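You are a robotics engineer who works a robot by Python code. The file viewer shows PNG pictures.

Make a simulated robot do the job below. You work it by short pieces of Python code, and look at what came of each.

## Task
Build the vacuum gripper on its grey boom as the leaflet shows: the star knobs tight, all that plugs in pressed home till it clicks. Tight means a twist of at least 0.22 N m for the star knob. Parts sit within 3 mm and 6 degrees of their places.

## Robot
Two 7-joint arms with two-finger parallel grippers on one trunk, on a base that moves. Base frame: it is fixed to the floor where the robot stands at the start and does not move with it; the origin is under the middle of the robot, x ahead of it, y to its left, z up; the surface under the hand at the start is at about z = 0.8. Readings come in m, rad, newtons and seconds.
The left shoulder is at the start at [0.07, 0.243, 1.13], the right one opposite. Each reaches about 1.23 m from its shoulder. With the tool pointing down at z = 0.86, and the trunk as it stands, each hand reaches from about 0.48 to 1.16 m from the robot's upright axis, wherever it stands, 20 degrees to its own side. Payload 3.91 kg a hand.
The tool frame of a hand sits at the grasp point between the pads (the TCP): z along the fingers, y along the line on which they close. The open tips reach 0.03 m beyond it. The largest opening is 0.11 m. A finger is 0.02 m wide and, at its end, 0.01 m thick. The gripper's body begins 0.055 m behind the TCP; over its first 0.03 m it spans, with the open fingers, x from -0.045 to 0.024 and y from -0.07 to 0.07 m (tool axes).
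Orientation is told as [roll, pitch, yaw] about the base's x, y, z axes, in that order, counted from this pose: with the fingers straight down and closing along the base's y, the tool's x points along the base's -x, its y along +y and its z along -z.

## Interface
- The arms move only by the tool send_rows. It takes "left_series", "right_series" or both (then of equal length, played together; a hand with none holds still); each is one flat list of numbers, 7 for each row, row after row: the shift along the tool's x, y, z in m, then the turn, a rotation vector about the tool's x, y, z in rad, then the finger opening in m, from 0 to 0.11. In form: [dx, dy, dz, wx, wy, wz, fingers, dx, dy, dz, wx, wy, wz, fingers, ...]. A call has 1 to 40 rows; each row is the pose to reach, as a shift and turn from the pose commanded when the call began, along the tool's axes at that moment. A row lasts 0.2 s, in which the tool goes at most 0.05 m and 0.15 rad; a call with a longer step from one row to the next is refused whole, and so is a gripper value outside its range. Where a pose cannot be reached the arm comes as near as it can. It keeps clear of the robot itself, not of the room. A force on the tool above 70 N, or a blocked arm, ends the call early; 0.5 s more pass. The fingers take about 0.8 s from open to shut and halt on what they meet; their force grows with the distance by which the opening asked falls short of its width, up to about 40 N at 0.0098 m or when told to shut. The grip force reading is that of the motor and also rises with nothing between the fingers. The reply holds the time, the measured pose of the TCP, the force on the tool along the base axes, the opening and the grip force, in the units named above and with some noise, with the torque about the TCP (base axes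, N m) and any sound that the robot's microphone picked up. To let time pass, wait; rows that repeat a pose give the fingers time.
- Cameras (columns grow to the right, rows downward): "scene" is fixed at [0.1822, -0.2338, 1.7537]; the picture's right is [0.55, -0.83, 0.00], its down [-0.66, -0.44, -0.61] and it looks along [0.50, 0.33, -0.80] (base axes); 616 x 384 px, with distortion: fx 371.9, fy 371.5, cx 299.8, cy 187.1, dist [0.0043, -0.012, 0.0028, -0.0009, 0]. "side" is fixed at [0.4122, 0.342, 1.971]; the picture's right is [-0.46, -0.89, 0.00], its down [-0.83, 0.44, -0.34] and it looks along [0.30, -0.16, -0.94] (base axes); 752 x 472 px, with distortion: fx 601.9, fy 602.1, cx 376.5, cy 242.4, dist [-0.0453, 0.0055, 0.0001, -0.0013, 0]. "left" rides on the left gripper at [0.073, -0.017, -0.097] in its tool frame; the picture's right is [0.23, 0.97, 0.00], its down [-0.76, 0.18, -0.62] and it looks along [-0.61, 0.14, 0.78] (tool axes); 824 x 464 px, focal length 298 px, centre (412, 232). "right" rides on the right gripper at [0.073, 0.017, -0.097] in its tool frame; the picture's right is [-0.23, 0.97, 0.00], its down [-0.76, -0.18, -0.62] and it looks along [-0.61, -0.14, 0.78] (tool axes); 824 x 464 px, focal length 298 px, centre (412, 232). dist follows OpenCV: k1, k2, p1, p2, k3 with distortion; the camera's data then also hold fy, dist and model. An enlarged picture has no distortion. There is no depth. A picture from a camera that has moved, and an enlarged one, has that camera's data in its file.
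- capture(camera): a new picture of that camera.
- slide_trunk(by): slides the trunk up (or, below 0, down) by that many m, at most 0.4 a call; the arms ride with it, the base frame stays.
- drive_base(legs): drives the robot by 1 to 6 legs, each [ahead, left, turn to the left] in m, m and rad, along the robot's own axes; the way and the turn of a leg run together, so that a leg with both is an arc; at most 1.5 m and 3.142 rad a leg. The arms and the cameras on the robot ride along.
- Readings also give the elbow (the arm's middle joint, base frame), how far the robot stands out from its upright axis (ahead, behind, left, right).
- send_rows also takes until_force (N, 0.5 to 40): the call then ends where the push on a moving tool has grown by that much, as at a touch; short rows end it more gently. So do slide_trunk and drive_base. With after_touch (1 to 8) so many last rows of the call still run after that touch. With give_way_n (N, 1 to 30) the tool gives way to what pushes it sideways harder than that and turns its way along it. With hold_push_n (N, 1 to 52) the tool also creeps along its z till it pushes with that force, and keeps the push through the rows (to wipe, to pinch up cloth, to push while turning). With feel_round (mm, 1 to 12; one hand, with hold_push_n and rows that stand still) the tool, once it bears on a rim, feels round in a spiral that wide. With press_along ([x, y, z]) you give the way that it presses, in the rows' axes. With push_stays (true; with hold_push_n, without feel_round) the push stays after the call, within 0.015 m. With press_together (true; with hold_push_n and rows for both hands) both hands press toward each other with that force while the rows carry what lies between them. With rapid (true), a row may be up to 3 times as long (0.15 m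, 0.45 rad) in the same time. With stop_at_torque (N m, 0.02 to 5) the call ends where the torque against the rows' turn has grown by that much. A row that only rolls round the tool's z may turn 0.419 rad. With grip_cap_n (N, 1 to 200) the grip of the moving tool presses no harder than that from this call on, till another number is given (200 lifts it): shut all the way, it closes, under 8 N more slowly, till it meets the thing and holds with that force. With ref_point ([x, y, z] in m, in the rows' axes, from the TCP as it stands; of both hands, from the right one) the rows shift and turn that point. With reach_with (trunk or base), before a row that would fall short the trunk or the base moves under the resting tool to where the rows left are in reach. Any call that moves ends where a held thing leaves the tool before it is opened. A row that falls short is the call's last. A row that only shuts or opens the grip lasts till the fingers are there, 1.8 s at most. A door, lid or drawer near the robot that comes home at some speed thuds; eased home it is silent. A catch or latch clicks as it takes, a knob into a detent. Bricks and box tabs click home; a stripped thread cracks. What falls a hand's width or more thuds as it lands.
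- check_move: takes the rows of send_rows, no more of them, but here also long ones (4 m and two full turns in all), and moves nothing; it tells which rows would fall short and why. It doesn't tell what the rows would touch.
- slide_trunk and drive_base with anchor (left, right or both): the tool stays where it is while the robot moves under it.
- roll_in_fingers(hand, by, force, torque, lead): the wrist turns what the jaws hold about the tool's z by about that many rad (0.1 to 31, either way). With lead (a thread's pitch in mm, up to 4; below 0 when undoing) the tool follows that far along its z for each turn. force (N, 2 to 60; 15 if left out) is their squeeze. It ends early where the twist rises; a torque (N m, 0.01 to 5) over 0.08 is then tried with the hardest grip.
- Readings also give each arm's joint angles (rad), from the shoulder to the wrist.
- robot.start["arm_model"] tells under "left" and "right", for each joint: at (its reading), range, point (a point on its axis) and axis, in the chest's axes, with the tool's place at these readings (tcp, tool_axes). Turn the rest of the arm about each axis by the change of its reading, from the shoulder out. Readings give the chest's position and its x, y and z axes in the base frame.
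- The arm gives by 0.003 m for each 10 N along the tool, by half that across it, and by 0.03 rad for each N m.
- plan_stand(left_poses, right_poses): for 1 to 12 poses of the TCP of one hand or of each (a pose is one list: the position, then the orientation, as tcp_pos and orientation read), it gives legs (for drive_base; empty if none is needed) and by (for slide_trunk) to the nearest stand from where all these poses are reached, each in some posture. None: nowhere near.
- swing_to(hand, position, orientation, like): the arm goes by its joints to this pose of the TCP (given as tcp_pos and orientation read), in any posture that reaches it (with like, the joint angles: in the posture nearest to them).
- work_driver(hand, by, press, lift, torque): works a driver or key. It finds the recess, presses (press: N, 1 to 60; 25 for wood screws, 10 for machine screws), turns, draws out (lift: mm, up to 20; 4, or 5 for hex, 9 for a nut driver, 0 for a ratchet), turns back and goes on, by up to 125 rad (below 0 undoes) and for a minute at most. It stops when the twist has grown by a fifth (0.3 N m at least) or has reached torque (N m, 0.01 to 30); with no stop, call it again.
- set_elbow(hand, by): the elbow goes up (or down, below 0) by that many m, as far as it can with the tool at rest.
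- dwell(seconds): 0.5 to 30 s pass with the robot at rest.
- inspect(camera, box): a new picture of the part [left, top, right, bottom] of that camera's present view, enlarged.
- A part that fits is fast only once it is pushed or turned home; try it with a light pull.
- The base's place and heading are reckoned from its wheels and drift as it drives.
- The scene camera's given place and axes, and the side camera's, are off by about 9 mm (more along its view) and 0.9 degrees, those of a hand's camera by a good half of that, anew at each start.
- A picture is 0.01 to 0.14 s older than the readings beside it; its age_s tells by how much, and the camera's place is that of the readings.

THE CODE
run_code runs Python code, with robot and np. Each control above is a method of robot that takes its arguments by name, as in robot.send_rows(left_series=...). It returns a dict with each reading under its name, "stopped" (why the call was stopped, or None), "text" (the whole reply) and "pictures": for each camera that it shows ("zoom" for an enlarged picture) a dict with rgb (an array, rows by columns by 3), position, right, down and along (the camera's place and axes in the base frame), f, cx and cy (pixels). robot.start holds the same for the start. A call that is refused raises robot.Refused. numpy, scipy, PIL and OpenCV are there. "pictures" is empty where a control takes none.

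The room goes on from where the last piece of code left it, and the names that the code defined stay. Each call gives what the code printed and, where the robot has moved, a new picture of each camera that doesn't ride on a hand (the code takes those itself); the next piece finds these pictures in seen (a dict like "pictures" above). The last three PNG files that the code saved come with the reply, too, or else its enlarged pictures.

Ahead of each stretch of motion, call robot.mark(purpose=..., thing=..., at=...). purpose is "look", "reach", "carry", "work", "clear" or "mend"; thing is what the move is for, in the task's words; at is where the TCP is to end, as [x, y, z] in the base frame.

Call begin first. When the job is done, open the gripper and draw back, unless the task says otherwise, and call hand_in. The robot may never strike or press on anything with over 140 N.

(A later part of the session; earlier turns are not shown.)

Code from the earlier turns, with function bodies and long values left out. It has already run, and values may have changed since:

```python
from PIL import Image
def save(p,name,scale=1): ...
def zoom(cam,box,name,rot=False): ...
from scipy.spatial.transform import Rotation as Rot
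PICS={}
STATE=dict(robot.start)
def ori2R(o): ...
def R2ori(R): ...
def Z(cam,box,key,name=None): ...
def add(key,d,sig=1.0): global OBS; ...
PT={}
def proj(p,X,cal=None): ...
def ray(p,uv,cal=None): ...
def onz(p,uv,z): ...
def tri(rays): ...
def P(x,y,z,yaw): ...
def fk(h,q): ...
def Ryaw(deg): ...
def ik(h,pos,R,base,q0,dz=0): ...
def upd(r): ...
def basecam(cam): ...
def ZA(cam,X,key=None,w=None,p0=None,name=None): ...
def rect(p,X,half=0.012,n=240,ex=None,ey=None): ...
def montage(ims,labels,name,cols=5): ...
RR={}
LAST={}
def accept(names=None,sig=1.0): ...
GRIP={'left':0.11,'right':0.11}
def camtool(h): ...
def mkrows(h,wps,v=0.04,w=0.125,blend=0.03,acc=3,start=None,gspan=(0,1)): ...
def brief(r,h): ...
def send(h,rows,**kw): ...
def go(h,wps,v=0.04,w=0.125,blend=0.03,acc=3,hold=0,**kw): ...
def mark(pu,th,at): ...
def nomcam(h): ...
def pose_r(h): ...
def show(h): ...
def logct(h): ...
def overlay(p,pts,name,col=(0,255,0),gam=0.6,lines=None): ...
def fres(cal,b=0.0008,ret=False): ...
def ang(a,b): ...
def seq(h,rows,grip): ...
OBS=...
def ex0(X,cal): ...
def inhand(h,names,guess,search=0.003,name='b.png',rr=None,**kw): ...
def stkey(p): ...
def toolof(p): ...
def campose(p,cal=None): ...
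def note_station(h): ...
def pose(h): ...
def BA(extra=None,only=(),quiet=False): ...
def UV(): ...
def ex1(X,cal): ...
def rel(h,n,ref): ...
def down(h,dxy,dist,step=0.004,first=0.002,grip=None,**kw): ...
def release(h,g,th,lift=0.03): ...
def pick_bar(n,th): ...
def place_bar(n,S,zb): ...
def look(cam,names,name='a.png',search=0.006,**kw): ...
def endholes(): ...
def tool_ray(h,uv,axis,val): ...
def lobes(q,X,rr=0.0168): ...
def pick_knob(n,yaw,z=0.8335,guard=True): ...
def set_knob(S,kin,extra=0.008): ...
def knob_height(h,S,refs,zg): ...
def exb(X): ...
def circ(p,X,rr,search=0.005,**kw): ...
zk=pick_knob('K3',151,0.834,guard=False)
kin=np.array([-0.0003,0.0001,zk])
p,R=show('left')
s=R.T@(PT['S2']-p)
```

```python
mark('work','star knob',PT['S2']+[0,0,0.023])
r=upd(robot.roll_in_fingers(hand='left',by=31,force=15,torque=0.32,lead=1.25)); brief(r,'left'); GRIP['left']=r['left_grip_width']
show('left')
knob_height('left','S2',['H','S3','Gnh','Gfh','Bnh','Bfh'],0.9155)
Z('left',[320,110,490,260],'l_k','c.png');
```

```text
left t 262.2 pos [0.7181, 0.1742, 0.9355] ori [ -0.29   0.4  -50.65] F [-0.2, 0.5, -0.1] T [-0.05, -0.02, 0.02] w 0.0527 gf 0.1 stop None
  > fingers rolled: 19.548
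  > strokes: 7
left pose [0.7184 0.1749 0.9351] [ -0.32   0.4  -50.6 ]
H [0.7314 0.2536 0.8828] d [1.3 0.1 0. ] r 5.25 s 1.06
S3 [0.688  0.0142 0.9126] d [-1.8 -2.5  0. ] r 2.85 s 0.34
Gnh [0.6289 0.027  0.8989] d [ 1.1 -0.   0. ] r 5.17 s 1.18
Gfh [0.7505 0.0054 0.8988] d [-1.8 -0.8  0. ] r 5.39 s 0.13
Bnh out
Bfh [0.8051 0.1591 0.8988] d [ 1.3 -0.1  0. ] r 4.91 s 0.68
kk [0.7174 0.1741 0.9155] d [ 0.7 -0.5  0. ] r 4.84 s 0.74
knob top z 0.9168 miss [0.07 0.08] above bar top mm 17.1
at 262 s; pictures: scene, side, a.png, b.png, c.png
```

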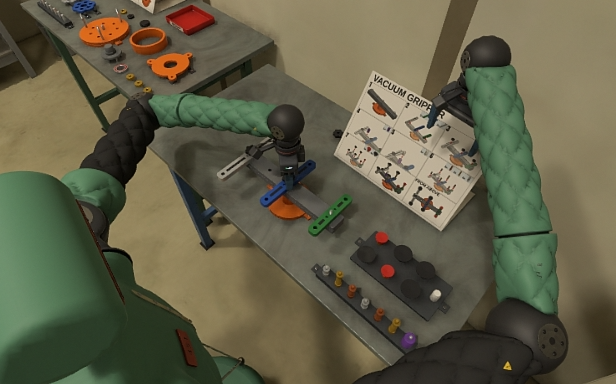

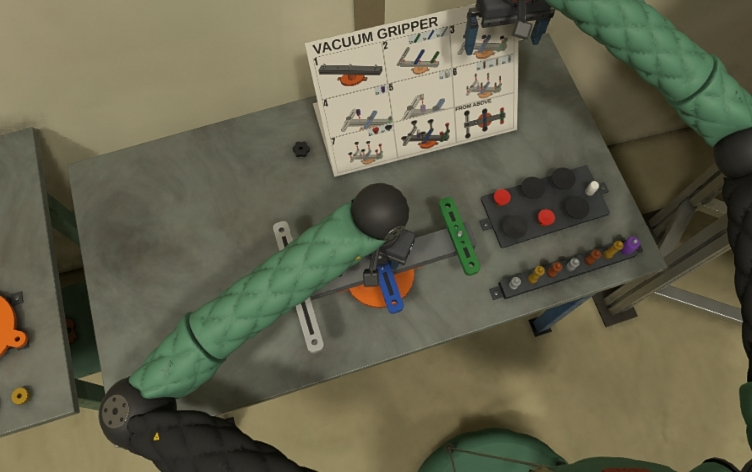

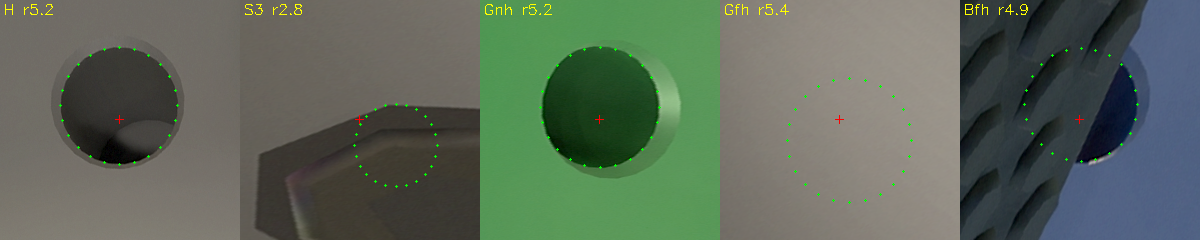

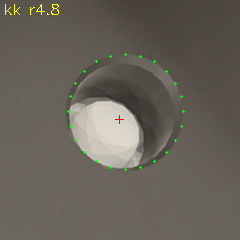

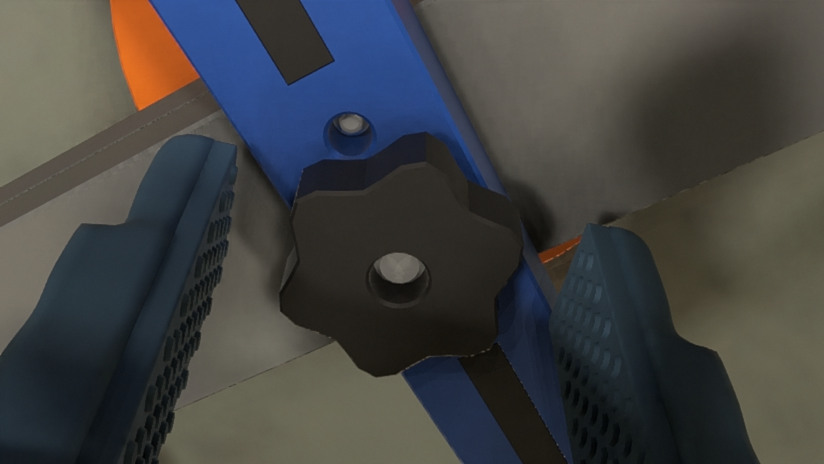

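```python
Z('side',[270,30,390,190],'side_leaf','a.png'); Z('scene',[300,60,420,170],'scene_leaf','b.png')
Image.fromarray(PICS['left1_all']['rgb']).crop((220,170,420,290)).resize((1000,600),Image.LANCZOS).save('c.png')
```

```text
at 262 s; pictures: a.png, b.png, c.png
```

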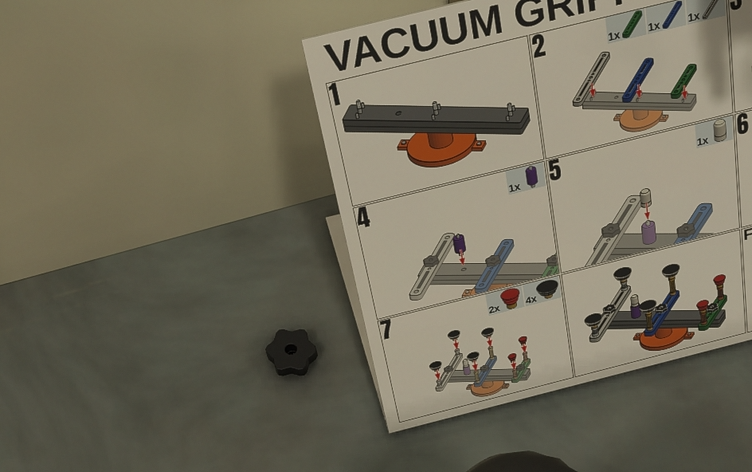

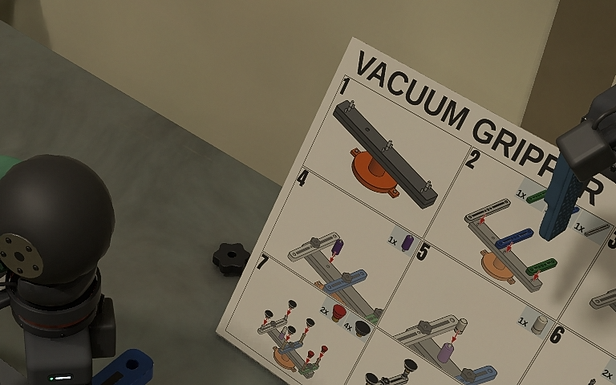

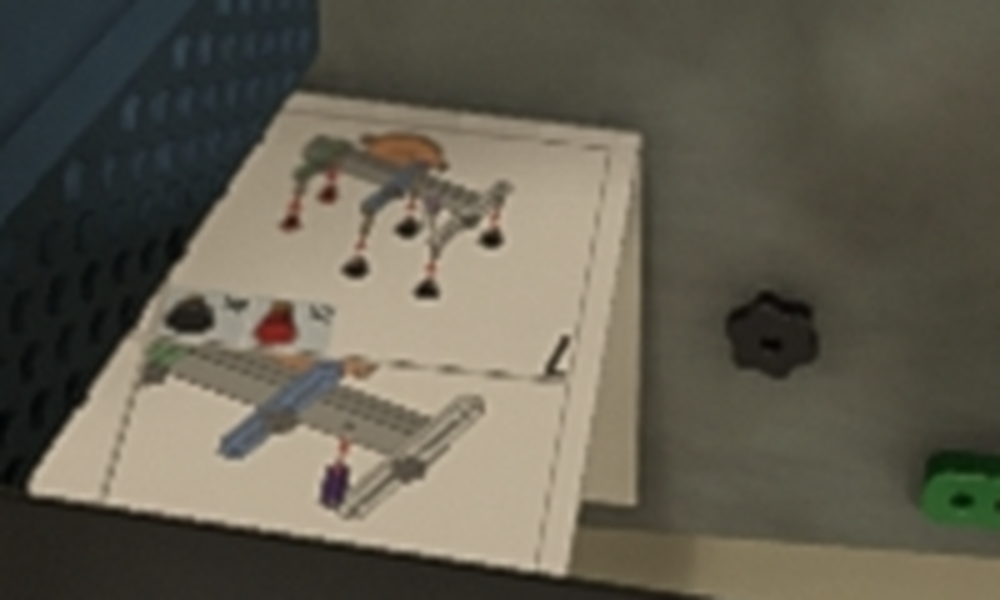

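```python
OBS=[o for o in OBS if not(o[1]=='Bfh' and stkey(PICS[o[0]])==stkey(basecam('left')))]
r=upd(robot.roll_in_fingers(hand='left',by=15,force=15,torque=0.32,lead=1.25)); brief(r,'left'); GRIP['left']=r['left_grip_width']
show('left')
knob_height('left','S2',['H','S3','Gnh','Gfh','Bnh','Bfh','Wfh','Wnh'],0.9155)
Z('left',[320,110,490,260],'l_k','c.png');
A=tri([ray(PICS['side_leaf'],(389,433)),ray(PICS['scene_leaf'],(216,333))]); B=tri([ray(PICS['side_leaf'],(302,40)),ray(PICS['scene_leaf'],(353,37))]); C=onz(PICS['side_leaf'],(326,217),0.80)
print(A,B,C, onz(PICS['left1_all'],(220+640/5,170+134/5),.8), onz(PICS['left1_all'],(220+637/5,170+504/5),.8))
t=(C-A)*[1,1,0]; t/=np.linalg.norm(t); nrm=np.array([-t[1],t[0],0]); print(t,nrm,(B-A)@nrm,(B-A)@t,(PT['K2']-A)@nrm,(PT['K2']-A)@t)
```

```text
left t 312.6 pos [0.7168, 0.1746, 0.9326] ori [ 0.4   0.29 17.48] F [0.7, 0.1, 0.1] T [-0.01, 0.0, -0.02] w 0.0532 gf 0.0 stop the twist at the wrist rose to the torque asked for
  > fingers rolled: 8.133
  > strokes: 5
  > stopped: the twist at the wrist rose to the torque asked for
left pose [0.7167 0.1751 0.9321] [ 0.34  0.28 17.48]
H [0.7322 0.2537 0.8829] d [2.  0.2 0. ] r 4.25 s 0.23
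S3 out
Gnh out
Gfh out
Bnh [0.63   0.1899 0.8989] d [-0.2  0.5  0. ] r 5.25 s 1.03
Bfh [0.8027 0.1603 0.8989] d [-1.1  1.1  0. ] r 4.9 s 0.77
Wfh [0.8556 0.3125 0.8988] d [ 0.7 -0.6  0. ] r 5.27 s 0.13
Wnh [0.6321 0.3513 0.8988] d [0.  0.1 0. ] r 5.13 s 1.24
kk [0.7168 0.1746 0.9155] d [ 0.1 -0.   0. ] r 4.78 s 0.66
knob top z 0.9156 miss [ 0.03 -0.06] above bar top mm 15.9
[0.9545 0.1586 0.8014] [1.1004 0.1289 1.0641] [1.1431 0.1196 0.8   ] [0.9556 0.1581 0.8   ] [1.143  0.1211 0.8   ]
[ 0.9793 -0.2023 -0.    ] [0.2023 0.9793 0.    ] 0.0004077761836362404 0.14889422781955589 0.05369178548780573 0.08072157135770146
at 313 s; pictures: scene, side, a.png, b.png, c.png
```

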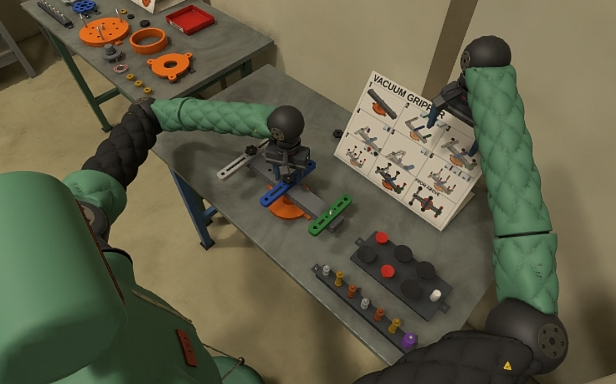

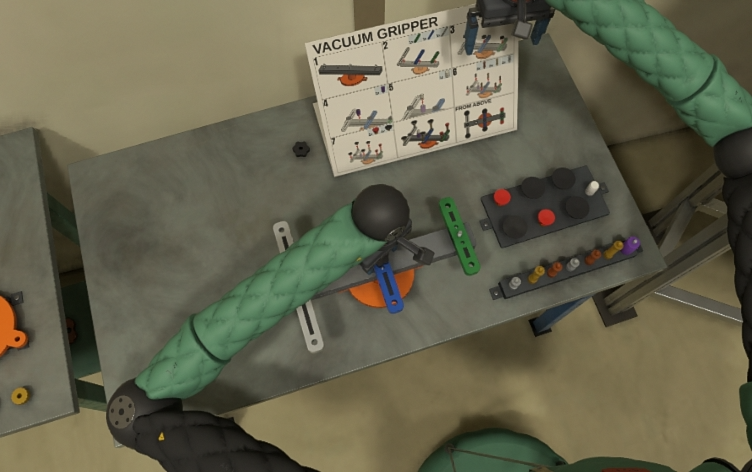

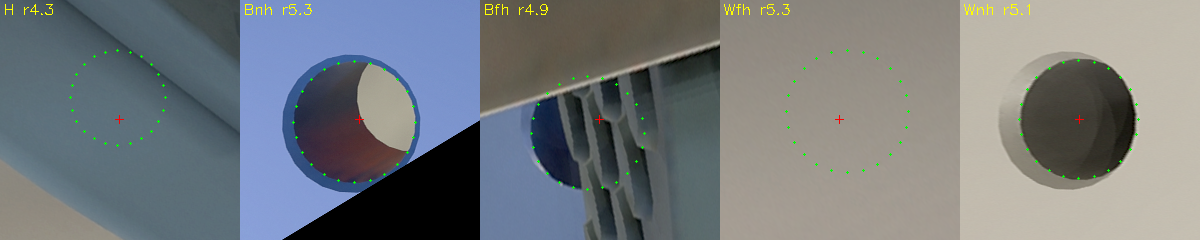

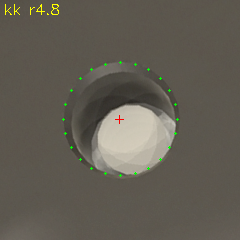

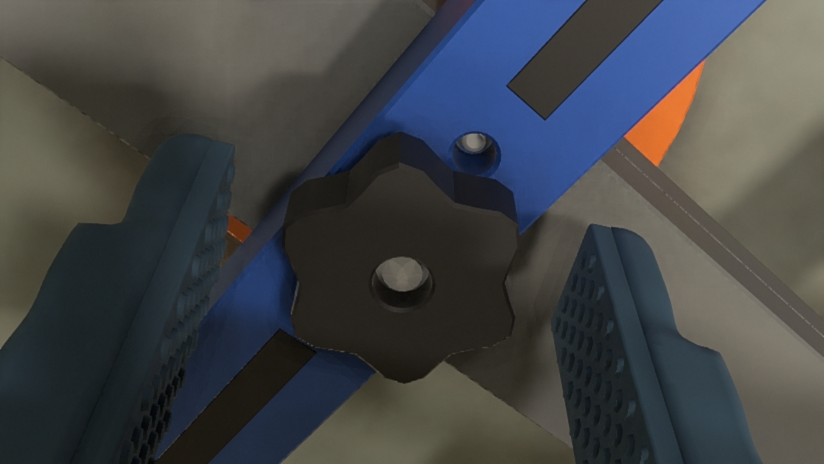

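```python
OBS=[o for o in OBS if not(o[1]=='Bfh' and stkey(PICS[o[0]])==stkey(basecam('left')))]
BA(ex1,quiet=True,only=['K2','S3'])
def mkrows(h,wps,v=0.04,w=0.125,blend=0.03,acc=3,start=None):
    p0,R0_=start or pose(h)
    pts=[np.r_[0,0,0,0,0,0,GRIP[h]]]
    for wp in wps:
        p,R,g=wp; last=pts[-1]
        d=R0_.T@(np.asarray(p,float)-p0); rv=last[3:6]
        if R is not None:
            rv=Rot.from_matrix(R0_.T@R).as_rotvec(); th=np.linalg.norm(rv)
            if th>1e-6:
                alt=rv/th*(th-2*np.pi)
                if np.linalg.norm(alt-last[3:6])<np.linalg.norm(rv-last[3:6]): rv=alt
        pts.append(np.r_[d,rv,last[6] if g is None else g])
    pts=np.array(pts); dense=[pts[0]]
    for i in range(1,len(pts)-1):
        a,b,c=pts[i-1],pts[i],pts[i+1]
        fa=min(.5,blend/max(np.linalg.norm((a-b)[:3]),1e-6)); fc=min(.5,blend/max(np.linalg.norm((c-b)[:3]),1e-6))
        A=b+(a-b)*fa; C=b+(c-b)*fc
        for t in np.linspace(0,1,21): dense.append((1-t)**2*A+2*t*(1-t)*b+t*t*C)
    dense.append(pts[-1]); dense=np.array(dense); dd=np.diff(dense,axis=0)
    s=np.r_[0,np.cumsum(np.maximum(np.maximum(np.linalg.norm(dd[:,:3],axis=1)/v,np.linalg.norm(dd[:,3:6],axis=1)/w),1e-9))]
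    n=max(1,int(np.ceil(s[-1])))
    while True:
        k=np.arange(n); sp=np.minimum(1,np.minimum((k+1)/acc,(n-k)/acc))
        if sp.sum()>=s[-1]: break
        n+=1
    ss=np.cumsum(sp)/sp.sum()*s[-1]
    return np.stack([np.interp(ss,s,dense[:,j]) for j in range(7)],1)
TILT=Rot.from_rotvec([0,np.radians(-10),0]).as_matrix()
Rk=Ryaw(244)@TILT; zt_=Rk[:,2]; gk=np.r_[PT['K2'][:2],0.8105]-0.024*zt_; print(zt_,gk)
p,R=pose('left'); mark('clear','star knob',p+[0,0,0.04]); mark('reach','star knob',gk)
wps=[(p+[0,0,0.055],Ryaw(25),0.052),([0.93,0.27,0.99],Ryaw(180),0.05),(gk-0.11*zt_+0.01*nrm,Rk,0.05),(gk-0.04*zt_,None,0.05)]
rows=mkrows('left',wps,blend=0.04,w=0.14); print(len(rows))
c=robot.check_move(left_series=[float(x) for x in rows.ravel()])['text']; print(c)
if c.startswith('every row'):
    send('left',rows); show('left')
    look('left',['K2'],search=0.004,name='a.png')
    q=ZA('left',PT['K2'],w=220); ph,vis=lobes(q,LAST['K2'][2]+[0,0,0.0005]); print(ph); montage([vis],['K2'],'a.png')
    Z('left',[0,0,824,464],'l_all','b.png'); Z('side',[230,40,390,190],'side_leaf2','c.png')
```

```text
K2 [1.0444 0.1948 0.814 ] [0.5 0.3 0.5]
S3 [0.6898 0.0168 0.9126] [0.2 0.3 0.4]
[-0.0761 -0.1561 -0.9848] [1.0462 0.1986 0.8341]
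32
every row is in reach
left t 319.5 pos [1.0491, 0.2059, 0.8749] ori [   0.11   -9.74 -115.79] F [-0.1, -0.3, 0.0] T [0.03, -0.04, 0.01] w 0.0503 gf 0.1 stop None
  > left joints allow a turn about the tool's z of: [4.887, -1.047]
left pose [1.0493 0.2067 0.8749] [   0.06   -9.76 -115.81]
K2 [1.0441 0.1951 0.814 ] d [-0.3  0.2  0. ] r 4.35 s 1.06
3.0
at 319 s; pictures: scene, side, a.png, b.png, c.png
```

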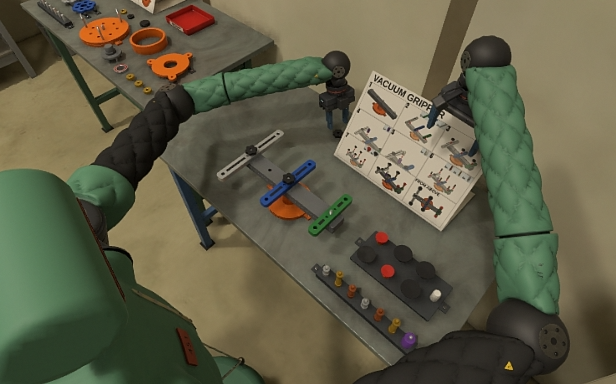

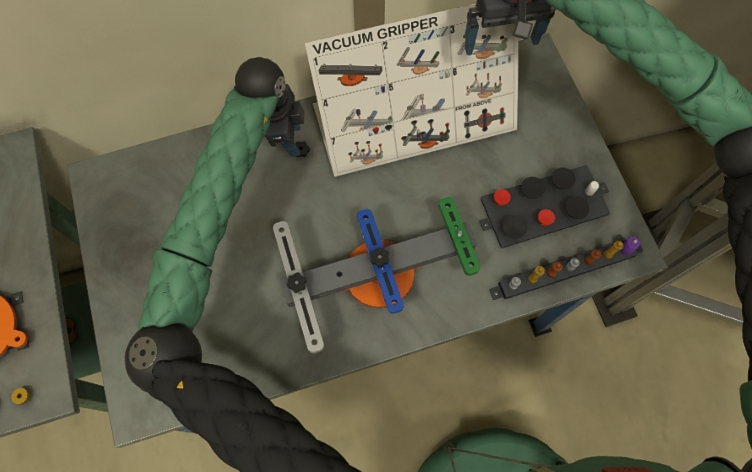

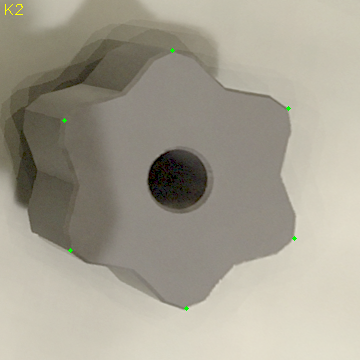

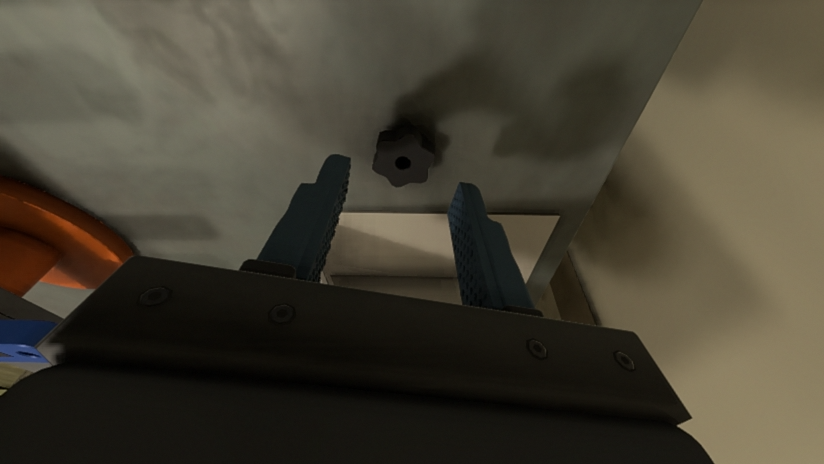

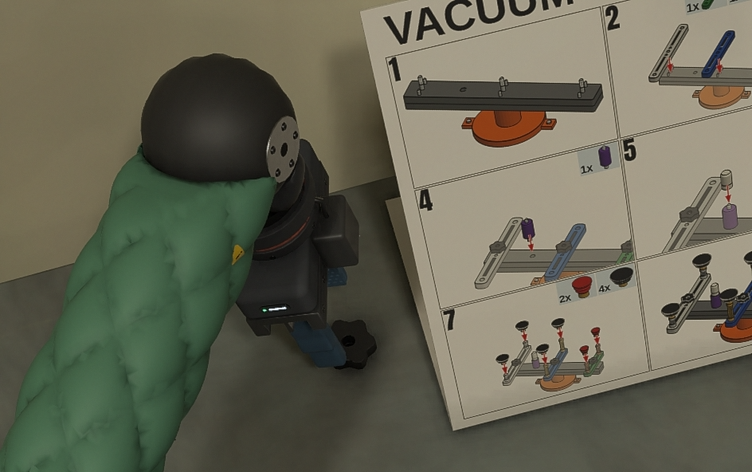

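```python
accept(['K2'],sig=1.5); BA(ex1,quiet=True)
Rk=Ryaw(243.3)@TILT; zt_=Rk[:,2]; gk=np.r_[PT['K2'][:2],0.8105]-0.024*zt_
go('left',[(gk,Rk,0.046)],v=0.02,acc=2,hold=1)
p,R=show('left'); look('left',['K2'],search=0.003,name='a.png')
if np.linalg.norm(LAST['K2'][2]-PT['K2'])<0.0026 and LAST['K2'][4]>0.5:
    accept(['K2'],sig=2); BA(ex1,quiet=True); p,R=pose('left'); k=R.T@(PT['K2']-p); print('knob in tool',k*1000)
    send('left',[[0,0,0,0,0,0,0.0]])
    p,R=pose('left'); upk=R.T@np.array([0,0,1.]); print(upk)
    def inhand2(h,n,g,up,name='b.png',search=0.003,**kw):
        p0=note_station(h); p,R=toolof(p0); X=p+R@g; q=ZA(h,X,p0=p0); nz=R@up; ex=R[:,1]-nz*(R[:,1]@nz); ex/=np.linalg.norm(ex); ey=np.cross(ex,nz)
        C,r,s,vis=circ(q,X,RR[n],search,ex=ex,ey=ey,**kw); o=R.T@(C-p); print(n,'tool mm',o*1000,r,s); montage([vis],[n],name); return o
    kin=inhand2('left','K2',k,upk)
    Rp=Ryaw(170)@Ryaw(243.3).T@R
    tg=PT['S3']+[0,0,0.0153+0.005]-Rp@kin
    mark('carry','star knob',tg-[0,0,0.013])
    go('left',[(p-0.07*R[:,2]+0.015*nrm,None,0),([0.92,0.24,0.99],Ryaw(215)@Ryaw(243.3).T@R,0),(np.r_[tg[:2],0.99],Rp,0),(tg,None,0)],blend=0.05,hold=2)
    p,R=show('left'); print('knob up',R@upk)
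    kin=inhand2('left','K2',kin,upk)
    look('left',['H','Gnh','Gfh','Bnh','Bfh','r1','cC','cA','r2'],search=0.003,name='a.png')
    Z('left',[0,0,824,464],'l_all','c.png');
```

```text
left t 321.0 pos [1.0453, 0.1978, 0.8345] ori [   0.06  -10.08 -116.65] F [0.9, 0.0, -0.1] T [0.03, -0.03, 0.0] w 0.0462 gf 0.0 stop None
  > left joints allow a turn about the tool's z of: [4.887, -1.047]
left pose [1.0455 0.1984 0.835 ] [   0.01  -10.07 -116.64]
K2 [1.0433 0.1949 0.814 ] d [-1. -0.  0.] r 4.36 s 1.11
knob in tool [-0.2543 -0.393  21.1751]
left t 322.0 pos [1.0453, 0.1973, 0.8345] ori [  -0.06  -10.2  -116.65] F [0.1, 0.9, -0.4] T [-0.01, -0.02, -0.04] w 0.034 gf 39.6 stop None
  > left joints allow a turn about the tool's z of: [4.887, -1.047]
[-0.1765 -0.001  -0.9843]
K2 tool mm [ 0.0958  0.0916 21.1118] 0.004343034782902848 1.0961406353121264
left t 326.0 pos [0.6925, 0.0166, 0.9522] ori [ -0.17  -9.91 170.17] F [-0.1, 0.3, 0.6] T [0.0, 0.0, -0.02] w 0.034 gf 40.2 stop None
  > left joints allow a turn about the tool's z of: [4.363, -1.396]
left pose [0.6926 0.0163 0.9523] [ -0.16  -9.9  170.14]
knob up [-0.005 -0.001  1.   ]
K2 tool mm [ 0.0854  0.0999 21.1136] 0.004850586448064617 1.2314649402919122
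H out
Gnh [0.6273 0.0266 0.8989] d [-0.7 -0.5  0. ] r 5.2 s 1.36
Gfh [0.7518 0.006  0.8989] d [-0.5 -0.3  0. ] r 5.29 s 0.71
Bnh [0.6294 0.1894 0.8989] d [-0.8 -0.1  0. ] r 5.11 s 1.16
Bfh out
r1 [ 0.7367 -0.1229  0.8387] d [0.5 0.  0. ] r 16.92 s 1.12
cC [ 0.668  -0.1112  0.8386] d [ 0.5 -0.   0. ] r 24.81 s 0.93
cA [ 0.725  -0.1916  0.8387] d [0.5 0.2 0. ] r 24.79 s 0.82
r2 [ 0.6563 -0.18    0.8386] d [0.6 0.1 0. ] r 16.91 s 1.17
at 326 s; pictures: scene, side, b.png, a.png, c.png
```

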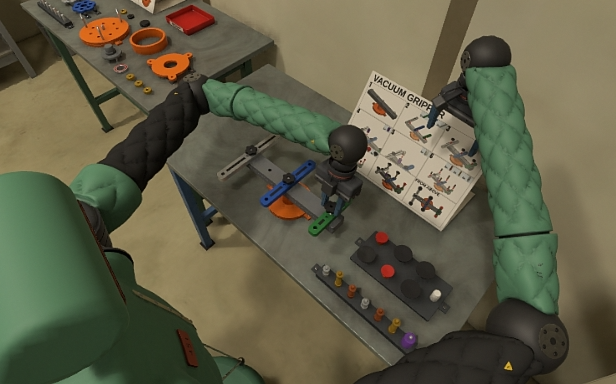

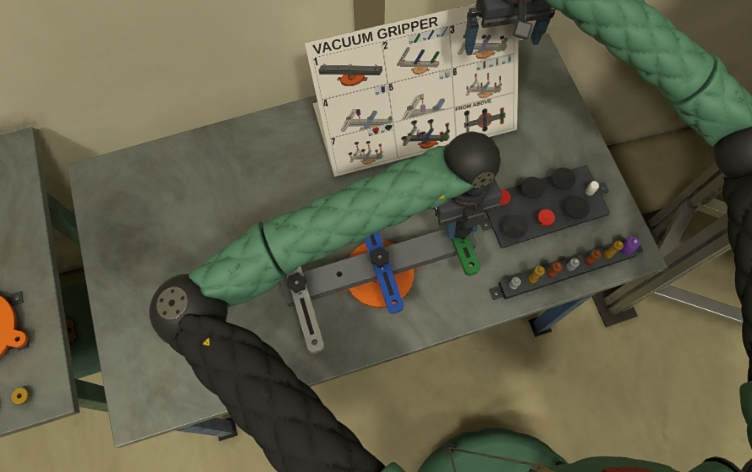

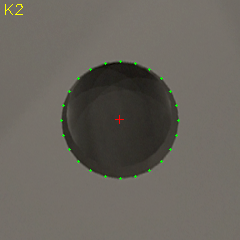

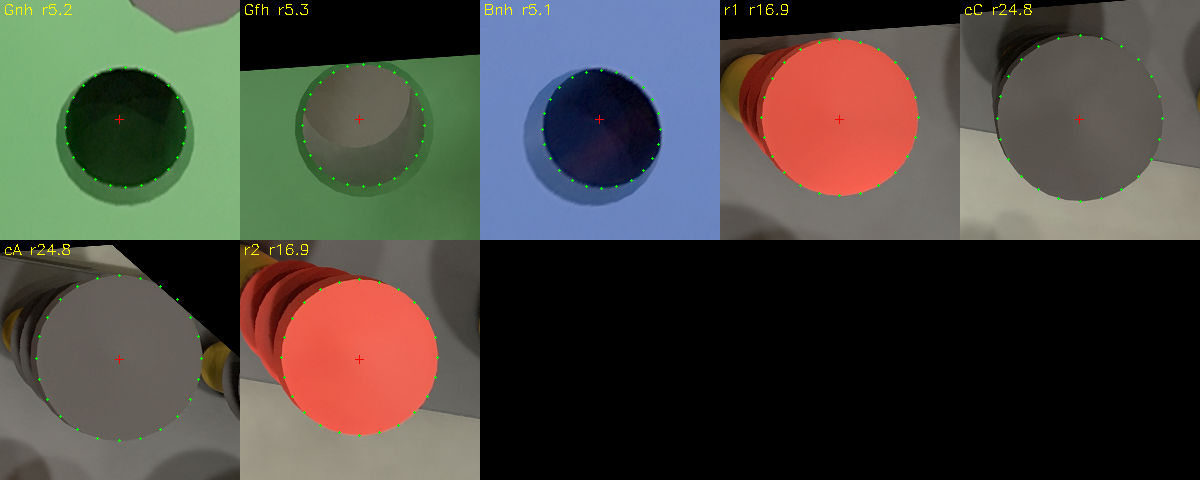

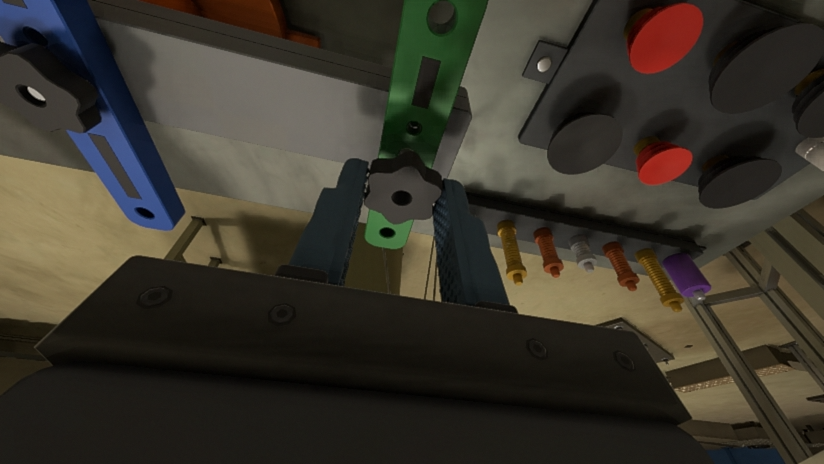

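```python
accept(sig=1.5); look('left',['cD'],search=0.005); accept(sig=1.5); BA(ex1,quiet=True,only=['S3','r1','cD'])
Z('left',[480,205,610,300],'l_stemsC','a.png'); Z('left',[595,230,730,320],'l_stemsD','b.png'); Z('left',[690,120,824,215],'l_sil','c.png')
def vdown(h,dw,dist,step=0.002,first=0.0,rot=(0,0,0),**kw):
    p,R=pose(h); zs=np.r_[np.arange(first,dist,step),dist]
    return send(h,[list(R.T@np.array([dw[0],dw[1],-z]))+list(rot)+[GRIP[h]] for z in zs],**kw)
p,R=show('left'); kw_=p+R@kin; dw=PT['S3']-kw_; gap=-dw[2]-0.0153; print(dw*1000,gap)
vdown('left',dw*0.8,gap+0.009,until_force=5)
look('left',['Gnh','Gfh','Bnh','r1','cC','r2'],search=0.003,name='d.png'); accept([n for n in LAST if LAST[n][4]>0.6],sig=1.5); BA(ex1,quiet=True)
p,R=show('left'); kw_=p+R@kin; dw=PT['S3']-kw_; print(dw*1000,'depth',(dw[2]+0.0153)*1000)
```

```text
cD [ 0.6446 -0.2487  0.8386] d [-0.1  0.6  0. ] r 24.8 s 0.94
S3 [0.6897 0.0168 0.9126] [0.2 0.2 0.4]
r1 [ 0.7368 -0.1236  0.8376] [0.3 0.4 0.5]
cD [ 0.6442 -0.2497  0.8378] [0.5 0.8 0.6]
left pose [0.6929 0.0166 0.9522] [ -0.14  -9.88 170.1 ]
[  0.26    -0.3996 -18.7789] 0.0034788550175705955
left t 328.3 pos [0.6935, 0.0163, 0.9405] ori [ -0.17 -10.03 170.17] F [-3.1, 0.1, 2.4] T [0.03, 0.07, -0.03] w 0.034 gf 40.6 stop stopped in row 8 (left hand): the force on the tool changed by as much as was asked; the commanded pose now lies on the row's line, as far along as the tool got
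  > left joints allow a turn about the tool's z of: [4.363, -1.396]
  > stopped in row 8 (left hand): the force on the tool changed by as much as was asked; the commanded pose now lies on the row's line, as far along as the tool got
Gnh [0.6282 0.0275 0.899 ] d [0.4 0.4 0. ] r 5.19 s 1.3
Gfh [0.7527 0.0068 0.899 ] d [0.4 0.5 0. ] r 5.27 s 0.73
Bnh [0.6305 0.1902 0.899 ] d [0.3 0.6 0. ] r 5.09 s 1.07
r1 [ 0.7372 -0.1228  0.8376] d [0.5 0.8 0. ] r 16.99 s 1.12
cC [ 0.6681 -0.111   0.8376] d [0.4 0.7 0. ] r 24.92 s 0.94
r2 [ 0.6564 -0.1801  0.8376] d [0.5 0.8 0. ] r 16.98 s 1.16
left pose [0.6933 0.0162 0.9409] [ -0.14  -9.99 170.1 ]
[ 0.0041  0.0407 -7.5273] depth 7.772672215221395
at 328 s; pictures: scene, side, b.png, c.png, d.png
```

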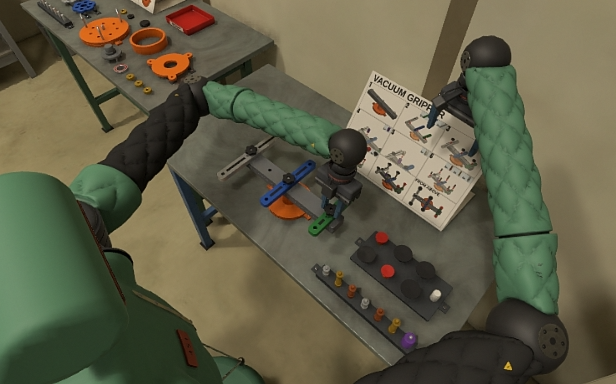

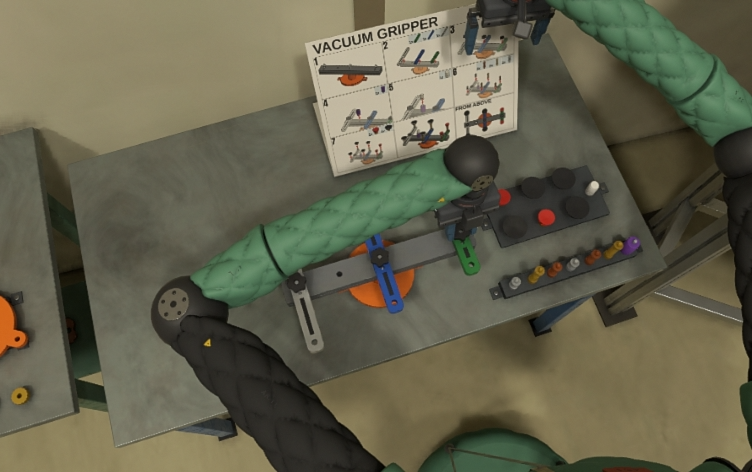

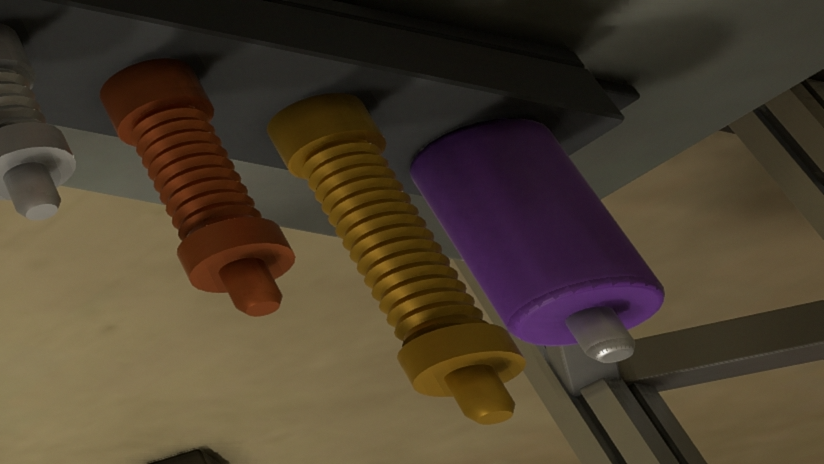

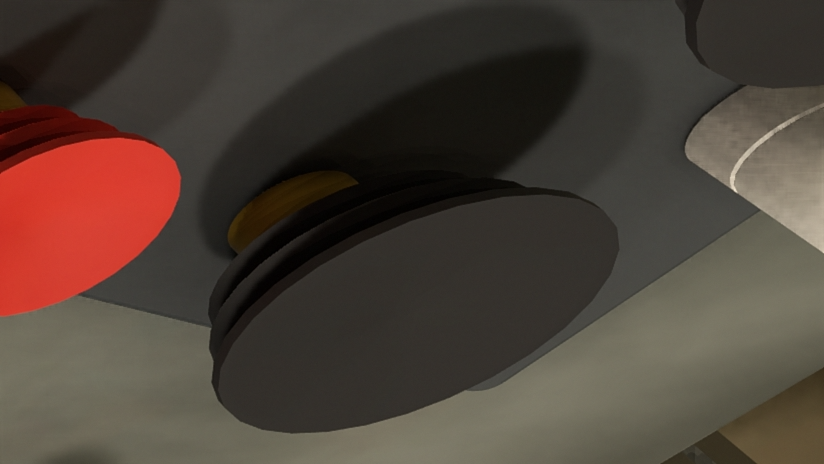

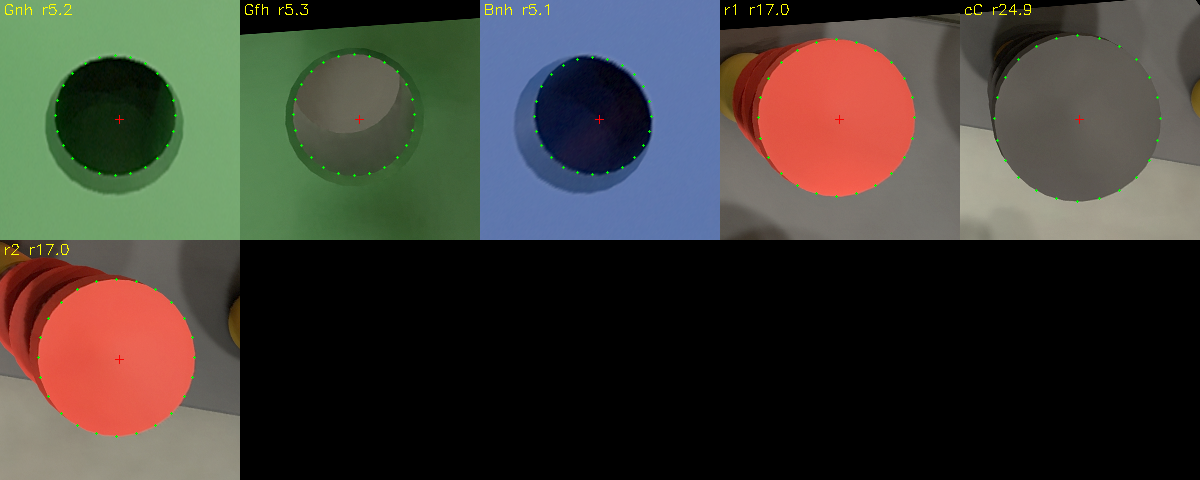

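```python
mark('work','star knob',PT['S3']+[0,0,0.023])
p,R=pose('left'); tg=np.r_[PT['S3'][:2],0.9405]+[-0.0003,0,0]
rows=mkrows('left',[(tg,Ryaw(170.1),0.044)],v=0.02,w=0.07,acc=2); rows[:,6]=0.044
send('left',np.r_[[[0,0,0,0,0,0,0.044]],rows,rows[-1:]])
look('left',['Gnh','Gfh','Bnh','r1','cC','r2'],search=0.003,name='a.png'); accept([n for n in LAST if LAST[n][4]>0.6],sig=1.5); BA(ex1,quiet=True)
p,R=show('left'); s=R.T@(PT['S3']-p); print('stud in tool',s*1000)
inhand('left',['K2'],[(0,0,p[2]-0.920)],name='b.png')
Z('left',[320,110,490,260],'l_k','c.png');
```

```text
left t 330.6 pos [0.6896, 0.0173, 0.9409] ori [  0.17  -0.11 170.05] F [0.6, 0.5, 0.2] T [-0.02, 0.02, -0.01] w 0.044 gf 0.1 stop None
  > left joints allow a turn about the tool's z of: [4.538, -1.396]
Gnh [0.6274 0.0273 0.899 ] d [-0.5  0.3  0. ] r 5.24 s 1.3
Gfh [0.7521 0.0066 0.899 ] d [-0.1  0.2  0. ] r 5.3 s 1.01
Bnh [0.63   0.1902 0.8989] d [-0.3  0.7  0. ] r 5.15 s 1.2
r1 [ 0.7367 -0.1235  0.8375] d [-0.2 -0.1  0. ] r 17.06 s 1.14
cC [ 0.6674 -0.1116  0.8375] d [-0.3 -0.1  0. ] r 25.02 s 0.89
r2 [ 0.6555 -0.181   0.8376] d [-0.4 -0.3  0. ] r 17.06 s 1.19
left pose [0.6894 0.0175 0.9407] [  0.13  -0.08 170.06]
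stud in tool [ 0.5134  0.5605 28.0732]
K2 tool mm [ 0.27  0.58 20.7 ] r 4.82 s 1.04
at 331 s; pictures: scene, side, a.png, b.png, c.png
```

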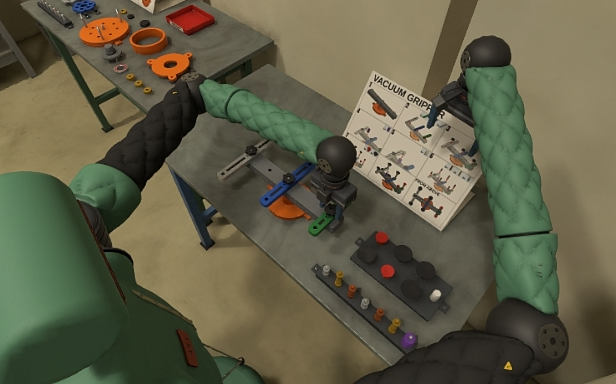

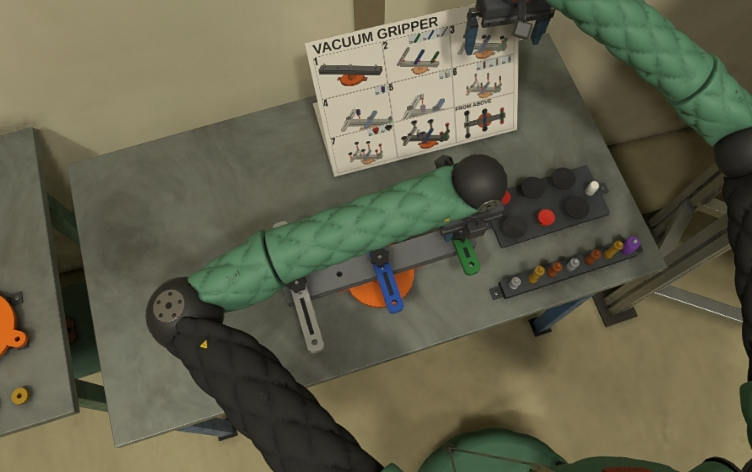

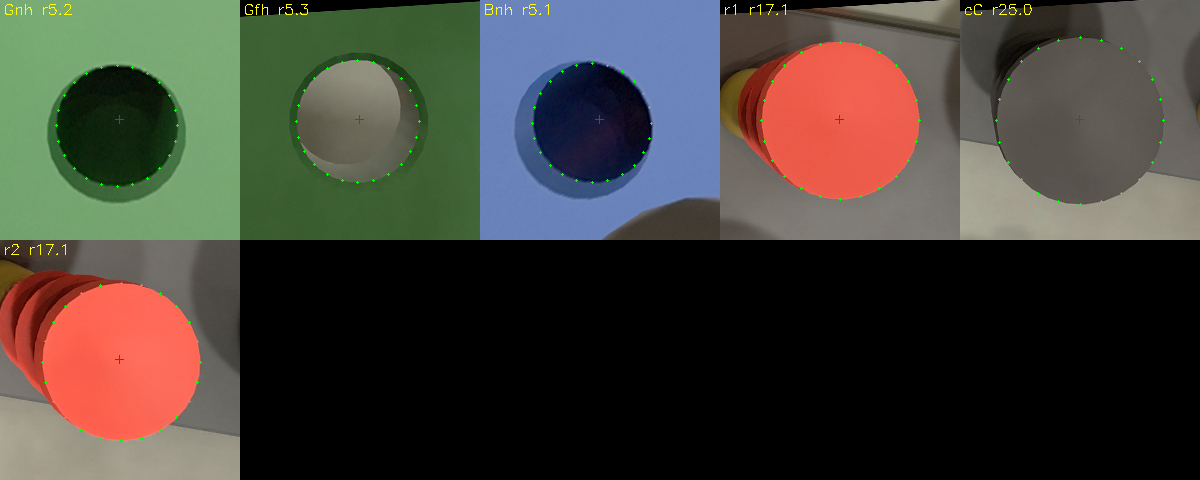

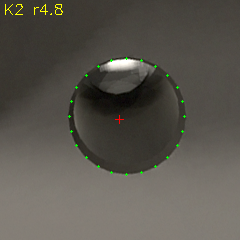

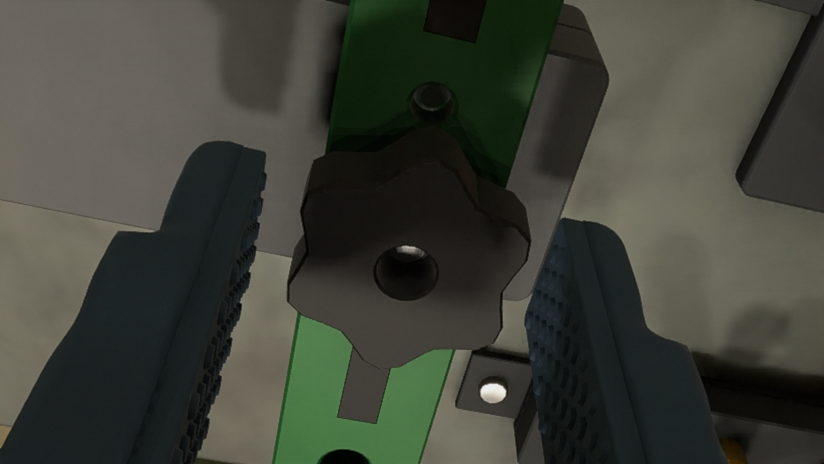

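```python
for k in range(3):
    r=upd(robot.roll_in_fingers(hand='left',by=31 if k==0 else 15,force=15,torque=0.32,lead=1.25)); brief(r,'left'); GRIP['left']=r['left_grip_width']
    show('left')
    if r['stopped']: break
    PT['kk']=np.r_[PT['S3'][:2],0.917]; look('left',['kk'],search=0.003,name='b.png')
    p,R=pose('left'); c,d=ray(PICS[LAST['kk'][0]],LAST['kk'][1]); t=np.dot(PT['S3'][:2]-c[:2],d[:2])/np.dot(d[:2],d[:2]); print('knob top',(c+t*d)[2])
    if (c+t*d)[2]>0.9192 or k==1: break
look('left',['H','Gnh','Gfh','Bnh','Bfh','r1','cC'],search=0.003,name='a.png')
Z('left',[320,110,490,260],'l_k','c.png');
```

```text
left t 395.1 pos [0.6905, 0.0164, 0.9372] ori [  0.74   0.17 -69.84] F [0.0, 0.7, 0.0] T [0.01, -0.02, 0.02] w 0.0539 gf 0.0 stop None
  > fingers rolled: 19.897
  > strokes: 7
left pose [0.6901 0.0172 0.9367] [  0.63   0.2  -69.82]
kk [0.6899 0.0173 0.917 ] d [0.2 0.4 0. ] r 4.7 s 0.63
knob top 0.9165968393180078
left t 445.4 pos [0.69, 0.017, 0.9363] ori [-0.17 -0.06 74.94] F [-0.2, -0.1, -0.8] T [0.03, 0.0, 0.02] w 0.053 gf 0.1 stop the twist at the wrist rose to the torque asked for
  > fingers rolled: 7.243
  > strokes: 5
  > stopped: the twist at the wrist rose to the torque asked for
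left pose [0.6899 0.0168 0.9356] [-0.15 -0.08 74.94]
H [0.7286 0.2513 0.883 ] d [-1.6 -2.3  0. ] r 5.0 s 0.3
Gnh [0.6289 0.0265 0.899 ] d [ 1.  -0.6  0. ] r 5.22 s 1.17
Gfh [0.7526 0.0057 0.899 ] d [ 0.3 -0.7  0. ] r 5.23 s 0.91
Bnh [0.6294 0.1922 0.899 ] d [-0.9  2.6  0. ] r 5.23 s 0.15
Bfh [0.8065 0.1616 0.8989] d [2.7 2.3 0. ] r 5.35 s 0.18
r1 out
cC out
at 445 s; pictures: scene, side, b.png, a.png, c.png
```

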